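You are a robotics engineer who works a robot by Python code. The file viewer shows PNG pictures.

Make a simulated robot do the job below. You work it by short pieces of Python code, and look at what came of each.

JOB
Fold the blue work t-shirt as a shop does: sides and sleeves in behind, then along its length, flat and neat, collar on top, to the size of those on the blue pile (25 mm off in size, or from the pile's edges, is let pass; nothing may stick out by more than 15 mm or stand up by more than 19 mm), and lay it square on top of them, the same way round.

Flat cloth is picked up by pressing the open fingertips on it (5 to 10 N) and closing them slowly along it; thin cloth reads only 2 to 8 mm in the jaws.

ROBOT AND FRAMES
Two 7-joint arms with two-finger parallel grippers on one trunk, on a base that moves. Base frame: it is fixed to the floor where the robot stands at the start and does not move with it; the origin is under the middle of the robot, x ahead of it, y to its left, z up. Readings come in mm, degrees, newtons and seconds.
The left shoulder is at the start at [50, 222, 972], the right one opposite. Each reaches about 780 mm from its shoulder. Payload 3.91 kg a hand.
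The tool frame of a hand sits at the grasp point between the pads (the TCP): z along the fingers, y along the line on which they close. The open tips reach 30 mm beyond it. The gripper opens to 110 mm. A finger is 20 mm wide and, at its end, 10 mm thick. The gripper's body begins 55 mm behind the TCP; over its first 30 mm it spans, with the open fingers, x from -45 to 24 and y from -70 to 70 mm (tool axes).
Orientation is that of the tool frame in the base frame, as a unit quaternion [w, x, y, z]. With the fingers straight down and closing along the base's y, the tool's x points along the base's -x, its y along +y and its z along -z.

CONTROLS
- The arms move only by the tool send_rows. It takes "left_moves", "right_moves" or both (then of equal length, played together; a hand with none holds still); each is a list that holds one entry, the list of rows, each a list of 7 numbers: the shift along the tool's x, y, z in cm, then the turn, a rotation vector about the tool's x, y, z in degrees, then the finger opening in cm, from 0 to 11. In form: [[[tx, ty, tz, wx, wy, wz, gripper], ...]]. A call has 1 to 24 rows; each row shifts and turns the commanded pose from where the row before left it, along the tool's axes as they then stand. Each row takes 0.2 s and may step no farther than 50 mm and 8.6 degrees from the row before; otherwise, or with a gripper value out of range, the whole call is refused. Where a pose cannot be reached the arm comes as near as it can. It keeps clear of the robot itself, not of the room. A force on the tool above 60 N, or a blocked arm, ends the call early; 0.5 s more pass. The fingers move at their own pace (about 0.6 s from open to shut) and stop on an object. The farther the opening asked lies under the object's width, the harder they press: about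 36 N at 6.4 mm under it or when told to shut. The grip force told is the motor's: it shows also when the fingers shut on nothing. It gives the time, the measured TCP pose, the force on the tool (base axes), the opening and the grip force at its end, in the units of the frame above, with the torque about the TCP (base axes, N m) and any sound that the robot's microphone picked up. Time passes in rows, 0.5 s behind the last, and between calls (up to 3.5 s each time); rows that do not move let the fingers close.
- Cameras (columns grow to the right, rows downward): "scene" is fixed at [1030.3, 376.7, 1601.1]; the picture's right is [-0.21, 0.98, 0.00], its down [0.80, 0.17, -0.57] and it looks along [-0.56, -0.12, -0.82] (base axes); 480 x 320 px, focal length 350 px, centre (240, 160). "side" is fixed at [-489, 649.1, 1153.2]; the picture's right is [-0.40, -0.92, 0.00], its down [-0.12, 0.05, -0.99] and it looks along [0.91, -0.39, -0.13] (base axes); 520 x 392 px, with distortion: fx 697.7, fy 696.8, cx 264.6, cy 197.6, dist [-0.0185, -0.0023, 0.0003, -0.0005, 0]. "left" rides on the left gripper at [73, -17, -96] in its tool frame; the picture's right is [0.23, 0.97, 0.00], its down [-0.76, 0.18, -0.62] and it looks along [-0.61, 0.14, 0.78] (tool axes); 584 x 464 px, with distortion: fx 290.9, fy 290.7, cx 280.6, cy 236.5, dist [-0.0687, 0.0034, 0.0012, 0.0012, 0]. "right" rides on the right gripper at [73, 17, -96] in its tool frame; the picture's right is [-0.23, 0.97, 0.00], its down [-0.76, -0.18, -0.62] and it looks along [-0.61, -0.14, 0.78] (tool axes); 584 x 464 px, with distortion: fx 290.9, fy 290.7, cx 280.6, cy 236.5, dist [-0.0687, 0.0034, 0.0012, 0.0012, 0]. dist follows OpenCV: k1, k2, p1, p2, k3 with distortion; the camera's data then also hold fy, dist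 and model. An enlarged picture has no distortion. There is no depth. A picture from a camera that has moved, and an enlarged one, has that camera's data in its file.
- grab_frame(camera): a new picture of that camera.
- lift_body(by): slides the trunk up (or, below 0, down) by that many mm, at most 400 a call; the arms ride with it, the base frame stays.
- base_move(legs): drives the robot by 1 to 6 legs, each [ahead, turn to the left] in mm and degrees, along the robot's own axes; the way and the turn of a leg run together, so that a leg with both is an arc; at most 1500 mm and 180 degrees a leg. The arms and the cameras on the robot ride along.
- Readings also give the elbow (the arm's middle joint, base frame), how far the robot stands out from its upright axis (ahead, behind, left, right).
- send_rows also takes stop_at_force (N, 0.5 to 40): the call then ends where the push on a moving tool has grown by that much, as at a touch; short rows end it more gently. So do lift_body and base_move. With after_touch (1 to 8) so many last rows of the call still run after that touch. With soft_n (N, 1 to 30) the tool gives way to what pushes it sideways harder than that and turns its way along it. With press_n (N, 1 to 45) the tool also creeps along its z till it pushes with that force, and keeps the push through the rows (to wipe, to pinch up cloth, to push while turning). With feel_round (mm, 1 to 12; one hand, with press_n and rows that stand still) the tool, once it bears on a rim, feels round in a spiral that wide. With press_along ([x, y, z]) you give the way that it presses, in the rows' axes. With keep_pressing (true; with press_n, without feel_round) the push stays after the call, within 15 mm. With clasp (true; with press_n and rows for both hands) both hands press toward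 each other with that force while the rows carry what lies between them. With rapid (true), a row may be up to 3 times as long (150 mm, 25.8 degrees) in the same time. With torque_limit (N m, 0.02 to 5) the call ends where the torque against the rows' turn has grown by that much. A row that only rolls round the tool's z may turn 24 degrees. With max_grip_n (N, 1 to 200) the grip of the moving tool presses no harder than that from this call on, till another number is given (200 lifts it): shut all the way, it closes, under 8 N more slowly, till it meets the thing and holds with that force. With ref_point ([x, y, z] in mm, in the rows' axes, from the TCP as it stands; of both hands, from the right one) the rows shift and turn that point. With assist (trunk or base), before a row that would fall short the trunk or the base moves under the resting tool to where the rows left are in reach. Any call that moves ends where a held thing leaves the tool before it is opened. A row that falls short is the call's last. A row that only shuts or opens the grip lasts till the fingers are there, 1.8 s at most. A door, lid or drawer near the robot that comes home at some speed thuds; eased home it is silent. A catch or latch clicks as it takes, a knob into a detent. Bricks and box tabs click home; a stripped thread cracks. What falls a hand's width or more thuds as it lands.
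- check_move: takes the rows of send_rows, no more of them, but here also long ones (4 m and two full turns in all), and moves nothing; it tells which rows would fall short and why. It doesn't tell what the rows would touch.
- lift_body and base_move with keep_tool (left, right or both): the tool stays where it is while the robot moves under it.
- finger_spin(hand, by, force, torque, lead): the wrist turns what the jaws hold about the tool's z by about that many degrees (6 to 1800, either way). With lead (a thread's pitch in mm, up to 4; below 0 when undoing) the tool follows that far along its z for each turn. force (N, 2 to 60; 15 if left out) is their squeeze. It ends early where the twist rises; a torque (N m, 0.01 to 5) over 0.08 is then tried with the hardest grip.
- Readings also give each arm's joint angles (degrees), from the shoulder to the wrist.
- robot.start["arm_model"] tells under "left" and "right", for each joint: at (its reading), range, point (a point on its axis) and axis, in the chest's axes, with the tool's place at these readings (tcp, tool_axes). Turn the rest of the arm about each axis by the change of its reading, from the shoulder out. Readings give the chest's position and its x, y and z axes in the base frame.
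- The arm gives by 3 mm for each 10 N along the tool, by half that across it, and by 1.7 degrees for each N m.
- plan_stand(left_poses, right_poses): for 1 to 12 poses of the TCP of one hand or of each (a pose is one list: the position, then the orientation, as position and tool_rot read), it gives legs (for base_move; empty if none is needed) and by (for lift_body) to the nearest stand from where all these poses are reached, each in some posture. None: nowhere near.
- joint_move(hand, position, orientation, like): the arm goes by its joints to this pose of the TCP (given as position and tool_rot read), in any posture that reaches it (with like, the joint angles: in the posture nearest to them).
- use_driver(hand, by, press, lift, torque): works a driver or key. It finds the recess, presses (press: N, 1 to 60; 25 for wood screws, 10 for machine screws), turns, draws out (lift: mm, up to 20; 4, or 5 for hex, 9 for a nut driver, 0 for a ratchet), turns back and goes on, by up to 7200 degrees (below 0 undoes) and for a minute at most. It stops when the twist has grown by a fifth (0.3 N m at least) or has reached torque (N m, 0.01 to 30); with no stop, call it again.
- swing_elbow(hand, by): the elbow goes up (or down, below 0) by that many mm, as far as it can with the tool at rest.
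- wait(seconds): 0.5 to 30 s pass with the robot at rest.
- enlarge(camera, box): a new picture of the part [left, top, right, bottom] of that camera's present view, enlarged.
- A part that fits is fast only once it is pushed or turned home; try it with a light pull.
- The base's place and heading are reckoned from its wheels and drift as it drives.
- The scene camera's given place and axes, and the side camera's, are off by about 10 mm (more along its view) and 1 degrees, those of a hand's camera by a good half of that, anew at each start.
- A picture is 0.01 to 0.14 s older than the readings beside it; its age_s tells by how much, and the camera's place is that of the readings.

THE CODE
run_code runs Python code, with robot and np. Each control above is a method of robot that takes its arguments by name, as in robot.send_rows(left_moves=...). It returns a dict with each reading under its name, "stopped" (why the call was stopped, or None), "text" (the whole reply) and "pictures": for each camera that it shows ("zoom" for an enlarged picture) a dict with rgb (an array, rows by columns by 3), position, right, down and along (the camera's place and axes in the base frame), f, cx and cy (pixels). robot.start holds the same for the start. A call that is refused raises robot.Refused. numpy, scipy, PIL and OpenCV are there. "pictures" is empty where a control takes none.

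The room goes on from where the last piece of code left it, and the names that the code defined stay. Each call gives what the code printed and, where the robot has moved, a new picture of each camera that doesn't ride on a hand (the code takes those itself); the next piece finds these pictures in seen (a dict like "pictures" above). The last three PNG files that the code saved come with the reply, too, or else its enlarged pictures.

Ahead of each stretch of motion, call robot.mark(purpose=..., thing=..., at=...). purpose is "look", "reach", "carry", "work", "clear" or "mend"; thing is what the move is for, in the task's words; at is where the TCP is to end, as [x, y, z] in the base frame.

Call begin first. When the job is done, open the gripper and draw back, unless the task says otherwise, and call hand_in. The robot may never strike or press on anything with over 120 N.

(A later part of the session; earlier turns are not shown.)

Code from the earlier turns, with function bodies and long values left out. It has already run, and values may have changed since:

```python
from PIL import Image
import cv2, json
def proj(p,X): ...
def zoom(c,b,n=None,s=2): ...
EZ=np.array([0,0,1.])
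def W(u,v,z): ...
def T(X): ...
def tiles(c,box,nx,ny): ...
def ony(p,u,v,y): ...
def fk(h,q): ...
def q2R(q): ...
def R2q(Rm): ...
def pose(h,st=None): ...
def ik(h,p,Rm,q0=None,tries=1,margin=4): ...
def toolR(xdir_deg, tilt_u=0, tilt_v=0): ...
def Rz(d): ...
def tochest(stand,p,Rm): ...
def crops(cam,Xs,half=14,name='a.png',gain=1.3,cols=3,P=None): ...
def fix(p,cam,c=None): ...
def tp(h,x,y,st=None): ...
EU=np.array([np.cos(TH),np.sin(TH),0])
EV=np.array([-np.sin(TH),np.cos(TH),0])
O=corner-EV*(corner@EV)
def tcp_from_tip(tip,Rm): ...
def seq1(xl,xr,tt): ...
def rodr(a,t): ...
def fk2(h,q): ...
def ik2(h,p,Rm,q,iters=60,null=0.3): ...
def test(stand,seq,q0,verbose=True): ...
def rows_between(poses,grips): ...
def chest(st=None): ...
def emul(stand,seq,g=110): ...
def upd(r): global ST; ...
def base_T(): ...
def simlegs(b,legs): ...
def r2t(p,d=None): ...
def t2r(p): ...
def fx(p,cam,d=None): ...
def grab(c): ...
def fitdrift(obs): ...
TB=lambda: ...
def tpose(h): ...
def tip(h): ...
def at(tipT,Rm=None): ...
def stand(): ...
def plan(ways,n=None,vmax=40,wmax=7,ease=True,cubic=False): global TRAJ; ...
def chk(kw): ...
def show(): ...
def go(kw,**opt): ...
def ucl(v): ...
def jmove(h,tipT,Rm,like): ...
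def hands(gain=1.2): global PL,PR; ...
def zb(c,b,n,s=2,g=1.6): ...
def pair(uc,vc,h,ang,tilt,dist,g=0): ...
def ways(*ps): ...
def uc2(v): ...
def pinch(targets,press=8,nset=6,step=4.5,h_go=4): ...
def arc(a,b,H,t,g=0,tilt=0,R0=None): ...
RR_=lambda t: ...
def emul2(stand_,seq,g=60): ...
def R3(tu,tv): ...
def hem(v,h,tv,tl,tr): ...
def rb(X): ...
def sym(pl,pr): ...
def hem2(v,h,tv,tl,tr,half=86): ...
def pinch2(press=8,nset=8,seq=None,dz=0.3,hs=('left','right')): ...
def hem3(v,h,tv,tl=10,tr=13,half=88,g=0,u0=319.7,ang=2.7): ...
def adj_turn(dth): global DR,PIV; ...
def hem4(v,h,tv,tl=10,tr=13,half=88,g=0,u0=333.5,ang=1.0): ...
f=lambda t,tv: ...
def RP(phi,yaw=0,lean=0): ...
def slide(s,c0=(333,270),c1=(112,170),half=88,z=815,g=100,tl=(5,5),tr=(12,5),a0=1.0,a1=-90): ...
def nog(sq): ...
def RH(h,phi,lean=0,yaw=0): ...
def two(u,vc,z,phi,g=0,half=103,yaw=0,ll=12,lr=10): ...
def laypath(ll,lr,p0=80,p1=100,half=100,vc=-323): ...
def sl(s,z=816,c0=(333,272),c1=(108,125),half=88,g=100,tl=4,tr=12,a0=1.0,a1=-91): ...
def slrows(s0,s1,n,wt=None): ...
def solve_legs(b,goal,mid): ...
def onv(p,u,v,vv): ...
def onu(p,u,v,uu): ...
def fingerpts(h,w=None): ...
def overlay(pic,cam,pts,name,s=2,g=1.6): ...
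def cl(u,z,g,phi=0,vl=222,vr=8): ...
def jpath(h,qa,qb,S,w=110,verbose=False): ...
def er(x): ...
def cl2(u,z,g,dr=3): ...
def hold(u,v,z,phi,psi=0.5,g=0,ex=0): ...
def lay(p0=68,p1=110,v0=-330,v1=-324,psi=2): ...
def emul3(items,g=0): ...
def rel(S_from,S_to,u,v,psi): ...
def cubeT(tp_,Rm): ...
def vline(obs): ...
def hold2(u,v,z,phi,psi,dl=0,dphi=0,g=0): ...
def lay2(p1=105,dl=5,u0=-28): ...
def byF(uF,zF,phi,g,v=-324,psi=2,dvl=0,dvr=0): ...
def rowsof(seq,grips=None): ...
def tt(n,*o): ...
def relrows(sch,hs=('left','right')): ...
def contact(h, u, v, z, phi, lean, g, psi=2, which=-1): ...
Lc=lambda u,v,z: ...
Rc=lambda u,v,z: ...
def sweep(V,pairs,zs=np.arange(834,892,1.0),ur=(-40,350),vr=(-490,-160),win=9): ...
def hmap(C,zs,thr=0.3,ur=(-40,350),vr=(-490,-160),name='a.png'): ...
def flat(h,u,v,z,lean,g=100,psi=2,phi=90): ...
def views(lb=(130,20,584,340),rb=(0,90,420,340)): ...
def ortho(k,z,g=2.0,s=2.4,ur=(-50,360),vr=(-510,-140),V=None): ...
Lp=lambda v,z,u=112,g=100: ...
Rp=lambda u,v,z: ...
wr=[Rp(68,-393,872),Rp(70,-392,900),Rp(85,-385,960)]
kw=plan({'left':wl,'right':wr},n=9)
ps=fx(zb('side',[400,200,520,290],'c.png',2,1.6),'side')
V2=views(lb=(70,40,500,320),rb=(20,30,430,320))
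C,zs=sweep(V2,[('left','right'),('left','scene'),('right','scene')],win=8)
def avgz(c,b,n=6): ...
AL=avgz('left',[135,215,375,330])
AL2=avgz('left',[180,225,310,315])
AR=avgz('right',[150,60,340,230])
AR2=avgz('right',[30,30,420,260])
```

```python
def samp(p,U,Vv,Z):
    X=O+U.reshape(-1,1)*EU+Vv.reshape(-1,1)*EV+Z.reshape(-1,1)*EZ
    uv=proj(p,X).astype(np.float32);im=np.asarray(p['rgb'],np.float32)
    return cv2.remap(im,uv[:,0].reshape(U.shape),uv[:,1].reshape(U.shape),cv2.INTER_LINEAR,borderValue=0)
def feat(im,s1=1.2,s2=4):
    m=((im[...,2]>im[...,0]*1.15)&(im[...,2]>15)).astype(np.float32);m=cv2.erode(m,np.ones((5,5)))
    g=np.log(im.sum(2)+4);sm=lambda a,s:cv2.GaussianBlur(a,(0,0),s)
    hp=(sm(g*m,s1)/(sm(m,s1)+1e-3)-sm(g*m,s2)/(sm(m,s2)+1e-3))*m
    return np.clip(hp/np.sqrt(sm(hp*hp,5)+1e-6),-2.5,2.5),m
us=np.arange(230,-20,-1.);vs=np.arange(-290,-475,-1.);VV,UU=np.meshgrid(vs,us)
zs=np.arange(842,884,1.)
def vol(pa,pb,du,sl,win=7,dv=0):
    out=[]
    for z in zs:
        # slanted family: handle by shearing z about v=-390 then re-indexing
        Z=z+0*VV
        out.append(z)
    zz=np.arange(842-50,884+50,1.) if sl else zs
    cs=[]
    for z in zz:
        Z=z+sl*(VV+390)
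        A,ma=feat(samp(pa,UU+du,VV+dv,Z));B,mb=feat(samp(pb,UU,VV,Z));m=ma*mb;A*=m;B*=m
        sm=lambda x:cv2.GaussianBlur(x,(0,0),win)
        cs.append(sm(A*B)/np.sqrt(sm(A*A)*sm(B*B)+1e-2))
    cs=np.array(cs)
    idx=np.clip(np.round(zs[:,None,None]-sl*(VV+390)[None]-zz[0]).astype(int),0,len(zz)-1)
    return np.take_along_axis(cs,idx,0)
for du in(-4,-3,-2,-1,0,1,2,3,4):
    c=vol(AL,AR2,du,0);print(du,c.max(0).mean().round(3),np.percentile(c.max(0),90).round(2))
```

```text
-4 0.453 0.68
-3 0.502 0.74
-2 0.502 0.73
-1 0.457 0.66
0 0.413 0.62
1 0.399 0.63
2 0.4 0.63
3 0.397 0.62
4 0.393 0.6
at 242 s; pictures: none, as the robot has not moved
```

```python
cv_=np.max([vol(AL,AR2,-2.5,sl,6) for sl in(-0.4,-0.2,0,0.2)],0)
def sgm(c,P1=0.02,cap=1.5):
    cost=-c;D=cost.shape[0];pen=np.minimum(P1*np.abs(np.arange(D)[:,None]-np.arange(D)[None])**2*8,cap*8)
    tot=np.zeros_like(cost)
    for ax in(1,2):
        for rev in(False,True):
            cc=np.moveaxis(cost,ax,0);cc=cc[::-1] if rev else cc
            L=np.zeros_like(cc);L[0]=cc[0]
            for i in range(1,len(cc)):
                pv=L[i-1]-L[i-1].min(0)
                L[i]=cc[i]+(pv[None]+pen[:,:,None]).min(1)
            L=L[::-1] if rev else L;tot+=np.moveaxis(L,0,ax)
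    return tot.argmin(0)
k=sgm(cv_);Hh=zs[k];Q=np.take_along_axis(cv_,k[None],0)[0]
print('u\\v  '+' '.join('%4d'%v for v in range(-300,-470,-10)))
for u in range(220,-20,-10):
    print('%4d '%u+' '.join(('%4.0f'%Hh[230-u,-290-v]) if Q[230-u,-290-v]>0.45 else '   .' for v in range(-300,-470,-10)))
```

```text
u\v  -300 -310 -320 -330 -340 -350 -360 -370 -380 -390 -400 -410 -420 -430 -440 -450 -460
 220  850    .    .    .    .  856  852  854  855  855  855  856  858  861  865  868  854
 210  851  853    .    .    .    .  853  854  855  856  856  856  858  861  865  867  844
 200  852  854  854  854    .    .    .  855  857  857  857  857  858  860  864  867  856
 190  853  854  854  854  854    .    .  860  862    .  858  858  858  860  863  867  849
 180  854  854  855  854  854  856  857  860  861    .  859  858  858  860    .  866  848
 170  854  854  854  854  854  856  857  860  861  861    .    .    .    .    .  865  847
 160  854  854    .    .    .  856  857  861  862  863    .  869  867    .  852  868  848
 150  855    .  853  854  847    .  857  861  863  864  866  867  867    .  853    .  851
 140  856  852  856  854    .  860    .  861  863  864  866  866    .    .  856  868  850
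 130  856  852  852  852  852  850    .  858  861  863  866  870    .  869  856  866  850
 120  855  852  852  852  852  850  854  858  860  863  867  872  859  869  866  866  866
 110  854  854    .    .  852  852  855  858  860  863  867  873    .    .  866  866  866
 100  855  856  859    .  849  852  856  859  862  864    .  874    .    .  863  866  866
  90  855  856  859  864  849  870  867    .  862  865  868    .    .    .  863  866  867
  80    .    .    .    .    .    .    .    .    .    .    .    .    .    .  863  867  869
  70  866  871  876  874  850  871  873    .    .  865    .  860  859  860  863  867  869
  60  866  871  870  874  850  871    .    .    .  865  860  860  860  860  863  867  867
  50    .    .  851    .    .    .    .  860    .  861  861  860  860  861  864  867  866
  40  855  854  854    .    .  857  859  860  861  862  861  861  861  862    .    .    .
  30  858  856  855  855  855  857  858  860  861  862  862  862  862  862  866  870  863
  20  858  856  856  855  855  856  858  860  861  862  862  862  862  862  865  868  863
  10    .  856  856  856  856  856    .  860  861  862  862  862  862  862  864  865  865
   0    .    .    .    .    .    .    .    .  859  861  861  861  862  862  863  865  865
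 -10    .    .    .    .    .    .    .    .  859  860  859  859  859  861  862  862  861
at 242 s; pictures: none, as the robot has not moved
```

```python
wr=[flat('right',114,-415,895,18,g=28,psi=1),flat('right',118,-419,872,18,g=28,psi=1),flat('right',118,-419,854,18,g=28,psi=1)]
kw=plan({'right':wr},n=8,vmax=30)
kw['right_moves'][0]+=[[0,0,0,0,0,0,2.8]]*2
print(robot.check_move(**kw)['text'][:300],min(cubeT(p,R)[:,1].min() for p,R in TRAJ['right']))
for (b,_),rw in zip(TRAJ['right'],kw['right_moves'][0]): print(b.round(),rw[6])
```

```text
right rows 8 max step 19 mm 0.1 deg
every row is in reach -475.0135838670301
[  88. -389.  953.] 9.3035
[  96. -396.  942.] 7.9104
[ 103. -404.  926.] 6.1691
[ 110. -411.  910.] 4.4278
[ 114. -415.  894.] 2.8
[ 118. -419.  876.] 2.8
[ 118. -419.  861.] 2.8
[ 118. -419.  854.] 2.8
at 242 s; pictures: scene, side
```

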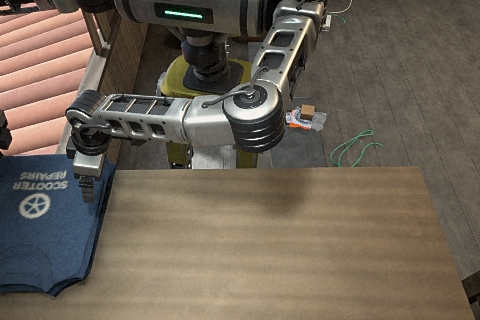

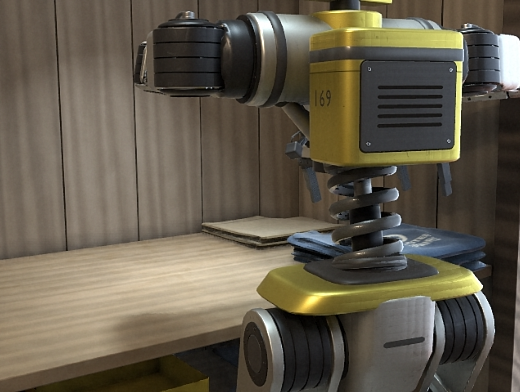

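```python
robot.mark(purpose='work',thing='blue work t-shirt (press the bump flat)',at=at(wr[-1][0],wr[-1][1]))
r=go(kw)
hands(1.4)
ps=fx(zb('side',[400,200,520,290],'c.png',2,1.6),'side')
```

```text
TEXT ["right joints allow a turn about the tool's z of: [240.0, -110.0]"]
left tip [ 119.9 -160.2  949. ] z-axis [ 0.   -0.29 -0.96] w 99.1 gf 0.1 F [-0.9 -0.2  0.1] q [90.6, -3.3, -100.1, 90.2, 84.8, -63.7, 19.4] elbow [ 182.  181. 1210.]
right tip [ 118.5 -418.3  854. ] z-axis [ 0.01 -0.31 -0.95] w 27.8 gf 0.1 F [ 3.7 -1.1  3.3] q [74.2, 66.9, -98.4, 100.5, 61.8, -76.2, -63.1] elbow [-137. -435. 1171.]
stand [-197.7   81.6  -13.5  238.4] t 243.6 stopped None
at 244 s; pictures: scene, side, a.png, b.png, c.png
```

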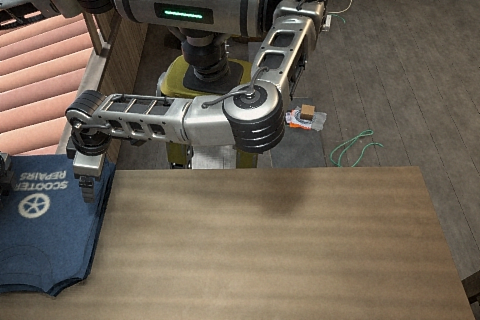

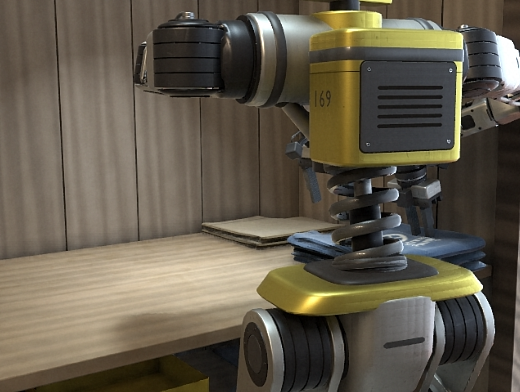

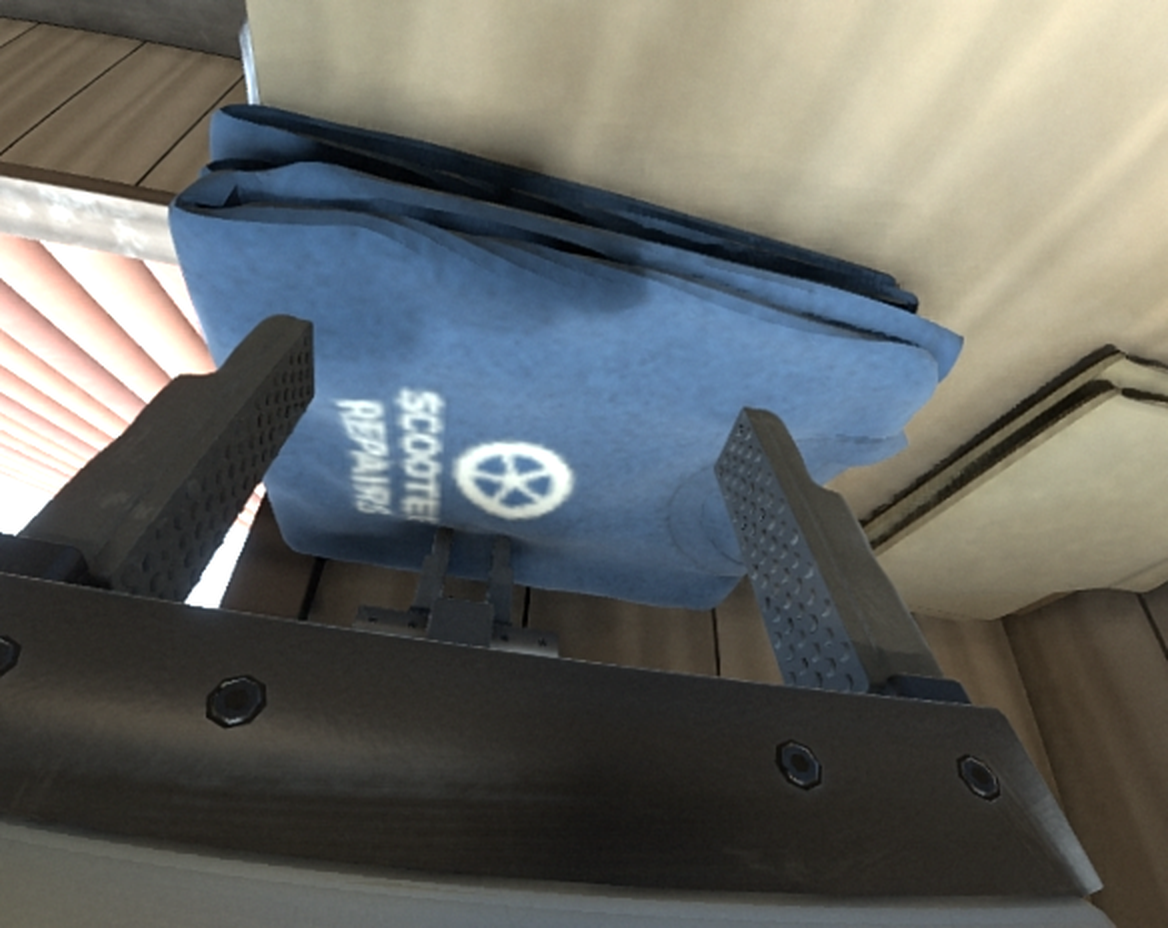

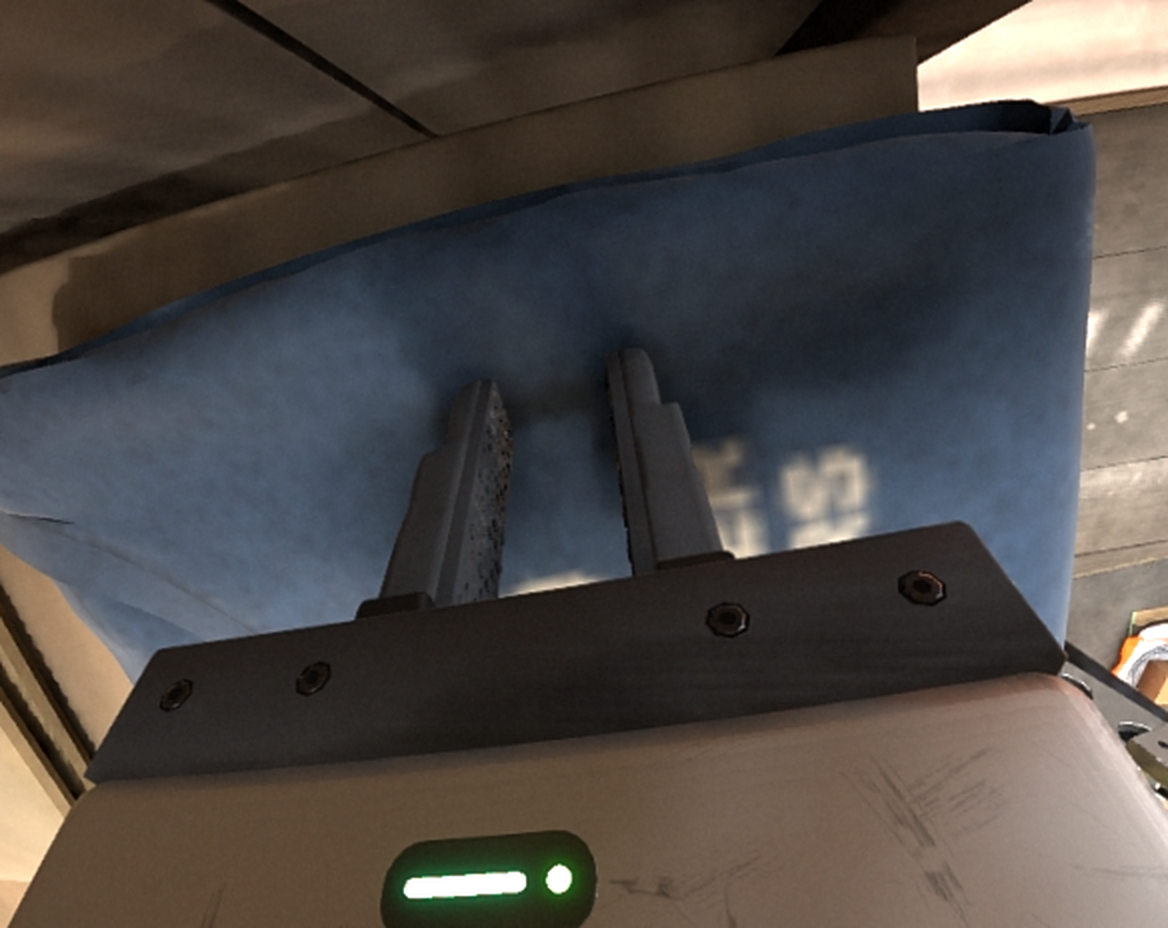

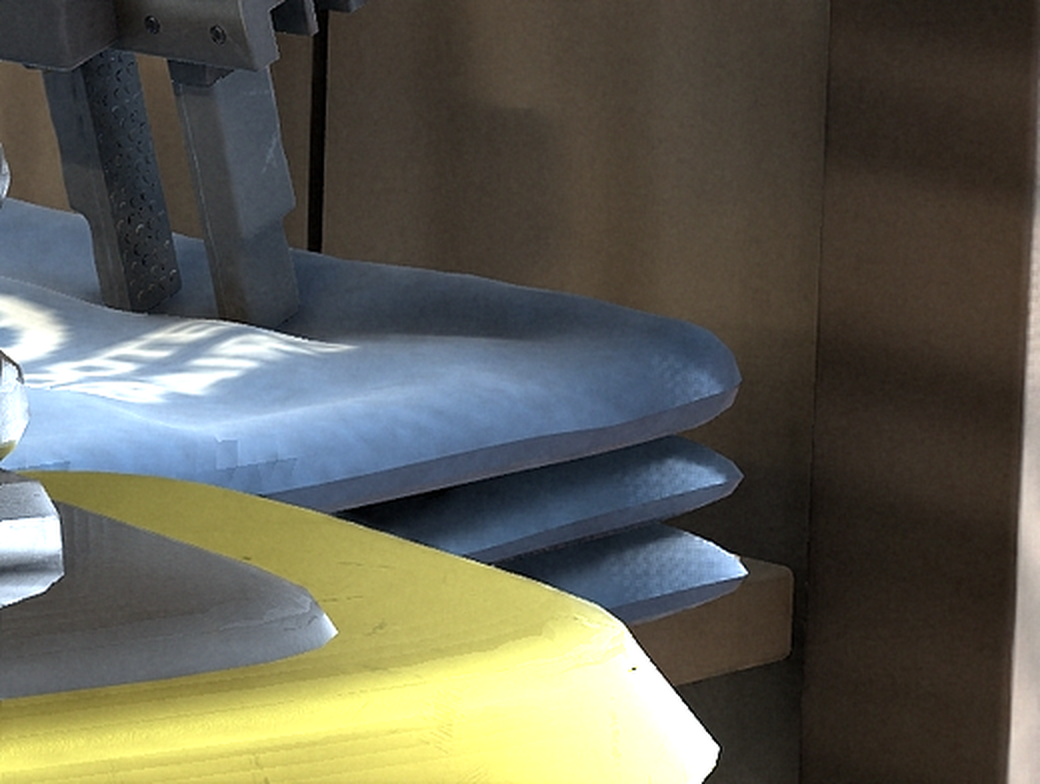

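```python
kw=relrows([(0,0,-2),(0,0,-4),(0,0,-5.5),(0,0,-6.5),(0,0,-6.5),(0,0,-6.5),(0,0,-6.5)],hs=('right',))
print(robot.check_move(**kw)['text'][:100])
r=go(kw,stop_at_force=14)
ps=fx(zb('side',[400,200,520,290],'c.png',2,1.6),'side')
```

```text
every row is in reach
TEXT ["right joints allow a turn about the tool's z of: [240.0, -110.0]"]
left tip [ 119.6 -159.8  949.1] z-axis [ 0.   -0.29 -0.96] w 99.1 gf 0.2 F [-0.8 -0.2  0.1] q [90.5, -3.3, -100.1, 90.2, 84.8, -63.7, 19.4] elbow [ 182.  181. 1210.]
right tip [ 118.8 -418.3  850.8] z-axis [ 0.01 -0.31 -0.95] w 27.8 gf 0.3 F [ 0.1 -1.  11.5] q [73.7, 66.5, -98.4, 100.0, 61.5, -75.8, -62.9] elbow [-136. -435. 1169.]
stand [-198.1   82.1  -13.5  238.4] t 245.2 stopped None
at 245 s; pictures: scene, side, c.png
```

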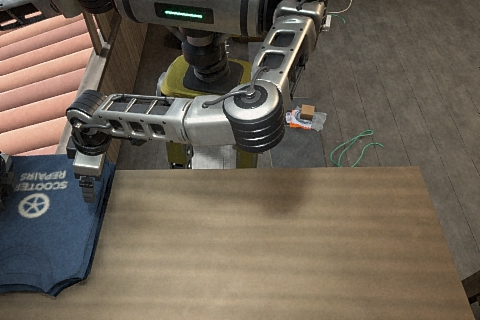

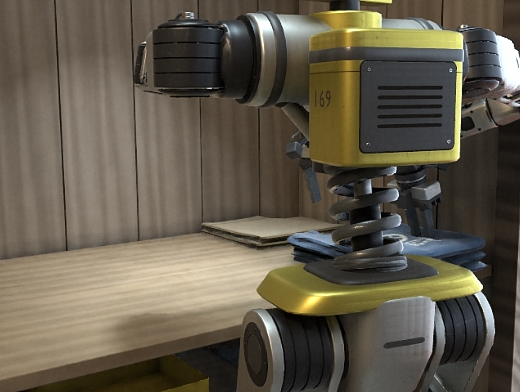

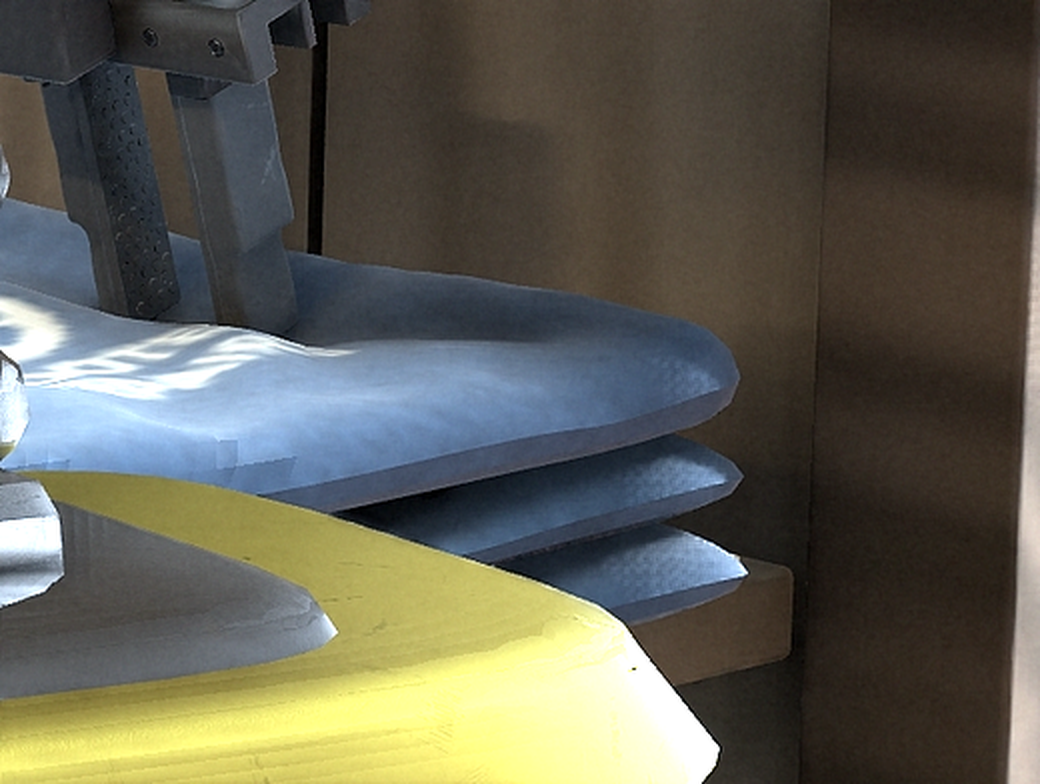

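```python
wr=[flat('right',118,-418,880,18,g=28,psi=1),flat('right',110,-410,915,18,g=55,psi=1),flat('right',90,-385,965,18,g=100,psi=1)]
kw=plan({'right':wr},n=7,vmax=30)
print(robot.check_move(**kw)['text'][:100])
robot.mark(purpose='clear',thing='blue work t-shirt',at=at(wr[-1][0],wr[-1][1]))
r=go(kw)
hands(1.4)
ps=fx(zb('side',[400,200,520,290],'c.png',2,1.6),'side')
def hm():
    global AL,AR2,Hh,Q
    AL=avgz('left',[135,215,375,330]);AR2=avgz('right',[30,30,420,260])
    cv_=np.max([vol(AL,AR2,-2.5,sl,6) for sl in(-0.4,-0.2,0,0.2)],0)
    k=sgm(cv_);Hh=zs[k];Q=np.take_along_axis(cv_,k[None],0)[0]
    print('u\\v  '+' '.join('%4d'%v for v in range(-300,-470,-10)))
    for u in range(220,-20,-10):
        print('%4d '%u+' '.join(('%4.0f'%Hh[230-u,-290-v]) if Q[230-u,-290-v]>0.45 else '   .' for v in range(-300,-470,-10)))
hm()
```

```text
right rows 7 max step 23 mm 0.2 deg
every row is in reach
TEXT ["right joints allow a turn about the tool's z of: [230.0, -110.0]"]
left tip [ 120.  -160.2  948.9] z-axis [ 0.01 -0.29 -0.96] w 99.1 gf 0.2 F [-0.6 -0.1 -0.6] q [90.6, -3.3, -100.1, 90.2, 84.8, -63.7, 19.4] elbow [ 182.  181. 1210.]
right tip [  89.4 -385.6  961.7] z-axis [ 0.01 -0.31 -0.95] w 99.8 gf 0.0 F [ 2.  -0.8  0.3] q [83.3, 74.6, -90.3, 117.4, 69.7, -93.3, -61.3] elbow [-171. -443. 1199.]
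stand [-197.6   81.5  -13.5  238.4] t 247.1 stopped None
u\v  -300 -310 -320 -330 -340 -350 -360 -370 -380 -390 -400 -410 -420 -430 -440 -450 -460
 220  850  850    .    .    .    .  852  853  855  855  855  856  858  861    .  862  860
 210  851  852  855    .    .    .    .  853  855  856  856  856  858  860  865  867  845
 200  853  854  854  854    .    .    .  857  857    .  856  856  858  860  864  867  846
 190  854  854  855  854  854  854  857  858  862    .  858  857  858  859  863  867  847
 180  854  855  855  855  854  854  857  860    .    .  859  858  858  859  862  867  847
 170  855  855  855  855  855  855  857  860  862  861    .    .    .    .    .    .  845
 160  855  855  855    .    .  853  853  852  863    .    .    .    .    .  860  868  846
 150  855    .  853  854  851    .    .  863  863    .    .  865  865    .    .  869  846
 140  856  852  856    .  852  852    .  860  863  865  865    .    .    .    .  866  847
 130  856  853  853  856  853  852    .  860  862  865  865  867    .    .  865  865  865
 120  856  853  852  856  848  850  855  859  861  864  865    .    .    .  863  865  866
 110  855  853    .  862  853  851  855  859  862  864  866    .    .  862  863  866  866
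 100  855  853  859  865  847  851  856  859  862  864    .    .    .  861  863  865  866
  90  855  854  858  865  847  870  868  860  862  864  866    .    .    .  863  866  867
  80  859    .    .    .    .    .    .    .    .  864    .    .  860    .  864  867  869
  70  866  871  873  874  850  870  873    .  867  864    .    .  859  861  864  868  868
  60  865  871  873  874  850    .  873    .    .  864  868    .  859  861  865  868  868
  50    .    .  852    .    .    .    .    .    .  859    .  860  860  863  866  868    .
  40  858  853  853  855    .  855  859  860  862  862  861  861  861  863  866    .    .
  30  858  856  855  855  855  856  858  860  862  863  862  862  862  863  866  870  867
  20  859  856  856  856  855  856  858  860  862  863  863  863  862  863  865  869  866
  10    .  856  856  856  856    .    .    .  862  862  862  862  862  863  864  865  865
   0    .    .    .    .    .    .    .    .  860  861  861  862  862  862  864  865  865
 -10    .    .    .    .    .    .    .  852  859  860  860  860  860  860  859  860  860
at 247 s; pictures: scene, side, a.png, b.png, c.png
```

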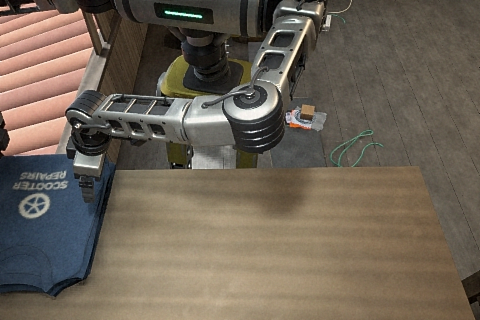

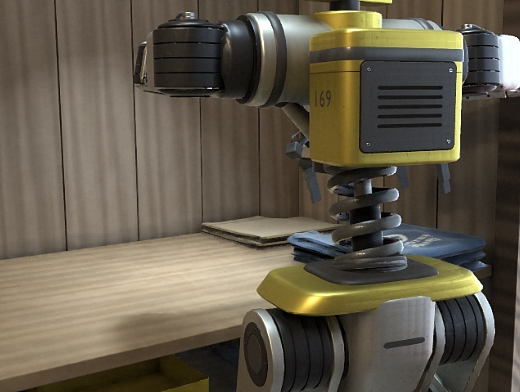

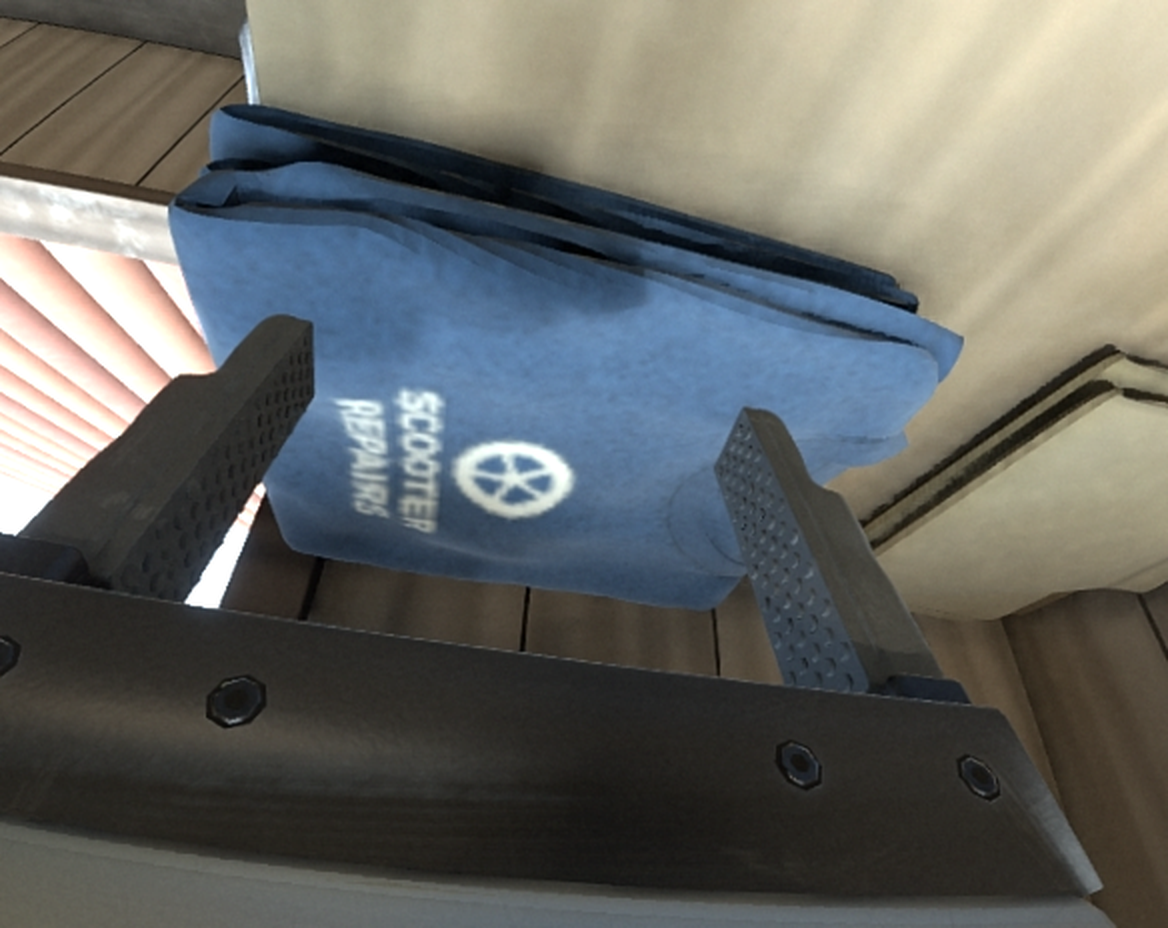

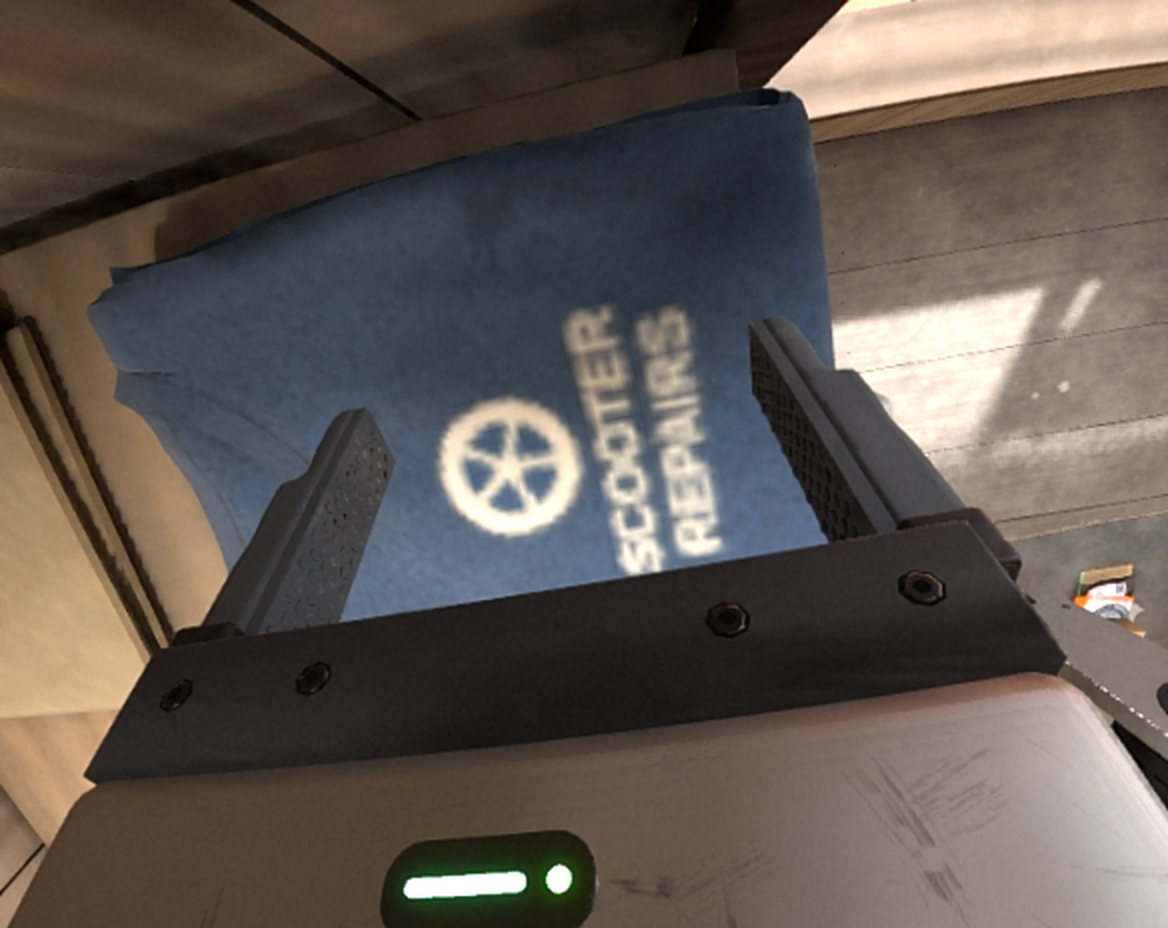

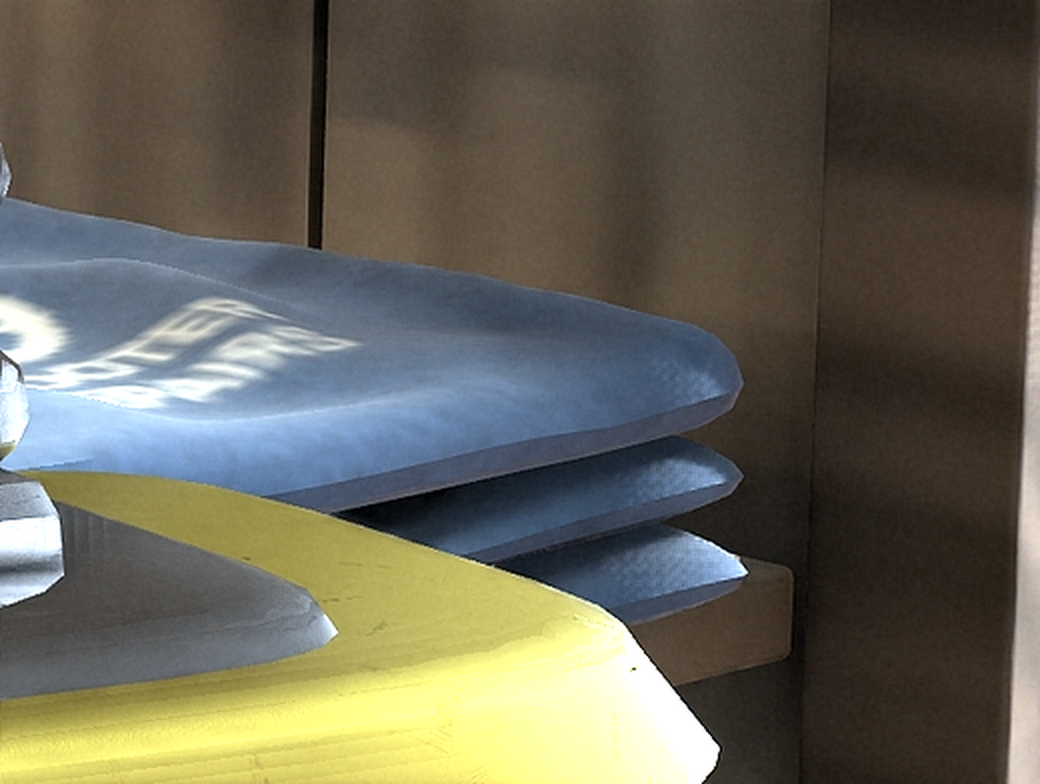

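```python
V3=views(lb=(70,40,500,320),rb=(20,30,430,320))
wl=[flat('left',85,-20,1010,17,psi=0.5)]
wr=[flat('right',55,-335,1030,18,psi=1)]
kw=plan({'left':wl,'right':wr},n=7)
print(robot.check_move(**kw)['text'][:400],min(cubeT(p,R)[:,1].min() for p,R in TRAJ['right']))
```

```text
left rows 7 max step 29 mm 0.1 deg
right rows 7 max step 17 mm 0.1 deg
every row is in reach -438.2870047678036
at 247 s; pictures: scene, side, 726_zoom.png, 727_zoom.png, 728_zoom.png
```

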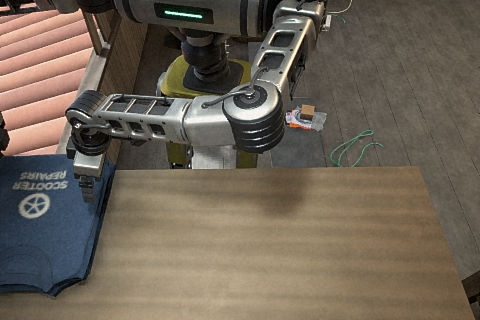

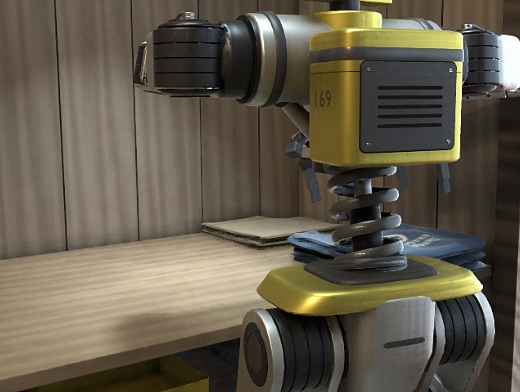

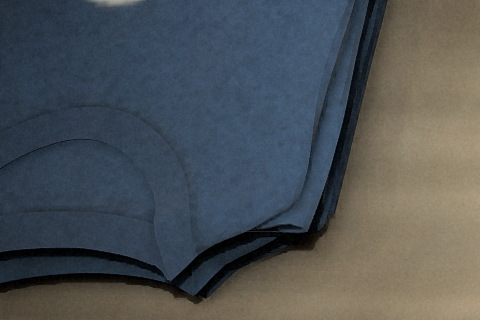

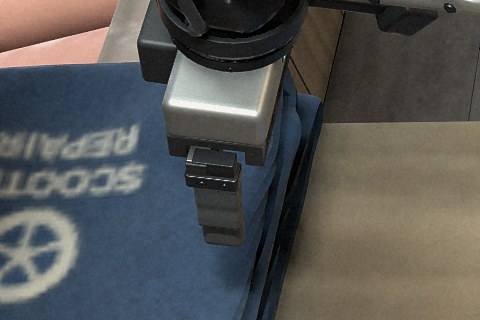

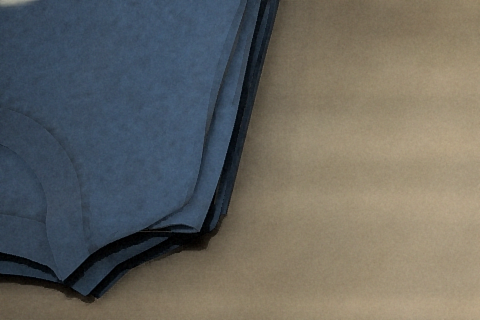

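```python
robot.mark(purpose='clear',thing='blue work t-shirt',at=at(wr[-1][0],wr[-1][1]))
r=go(kw)
V4=views(lb=(110,110,420,320),rb=(50,0,420,300))
Image.fromarray(np.hstack([ortho('left',843,1.4,V=V4),ortho('scene',843,1.6,V=V4)])).save('a.png')
Image.fromarray(np.hstack([ortho('right',850,2.2,V=V3),ortho('right',850,2.2,V=V4)])).save('b.png')
zb('left',[110,110,420,320],'c.png',2,1.3)
```

```text
TEXT ["left joints allow a turn about the tool's z of: [200.0, -140.0]", "right joints allow a turn about the tool's z of: [220.0, -120.0]"]
left tip [  86.1  -20.3 1010.5] z-axis [-0.   -0.29 -0.96] w 99.1 gf 0.0 F [-0.9 -1.4 -0.8] q [100.3, 21.3, -97.0, 125.3, 88.1, -66.8, 28.9] elbow [ 197.  308. 1260.]
right tip [  54.7 -335.2 1029.8] z-axis [ 0.01 -0.3  -0.95] w 99.8 gf 0.0 F [ 2.9 -2.9 -0.4] q [92.2, 75.4, -86.1, 130.2, 80.4, -105.5, -52.2] elbow [-175. -443. 1216.]
stand [-197.7   81.3  -13.5  239.5] t 249.0 stopped None
at 249 s; pictures: scene, side, a.png, b.png, c.png
```

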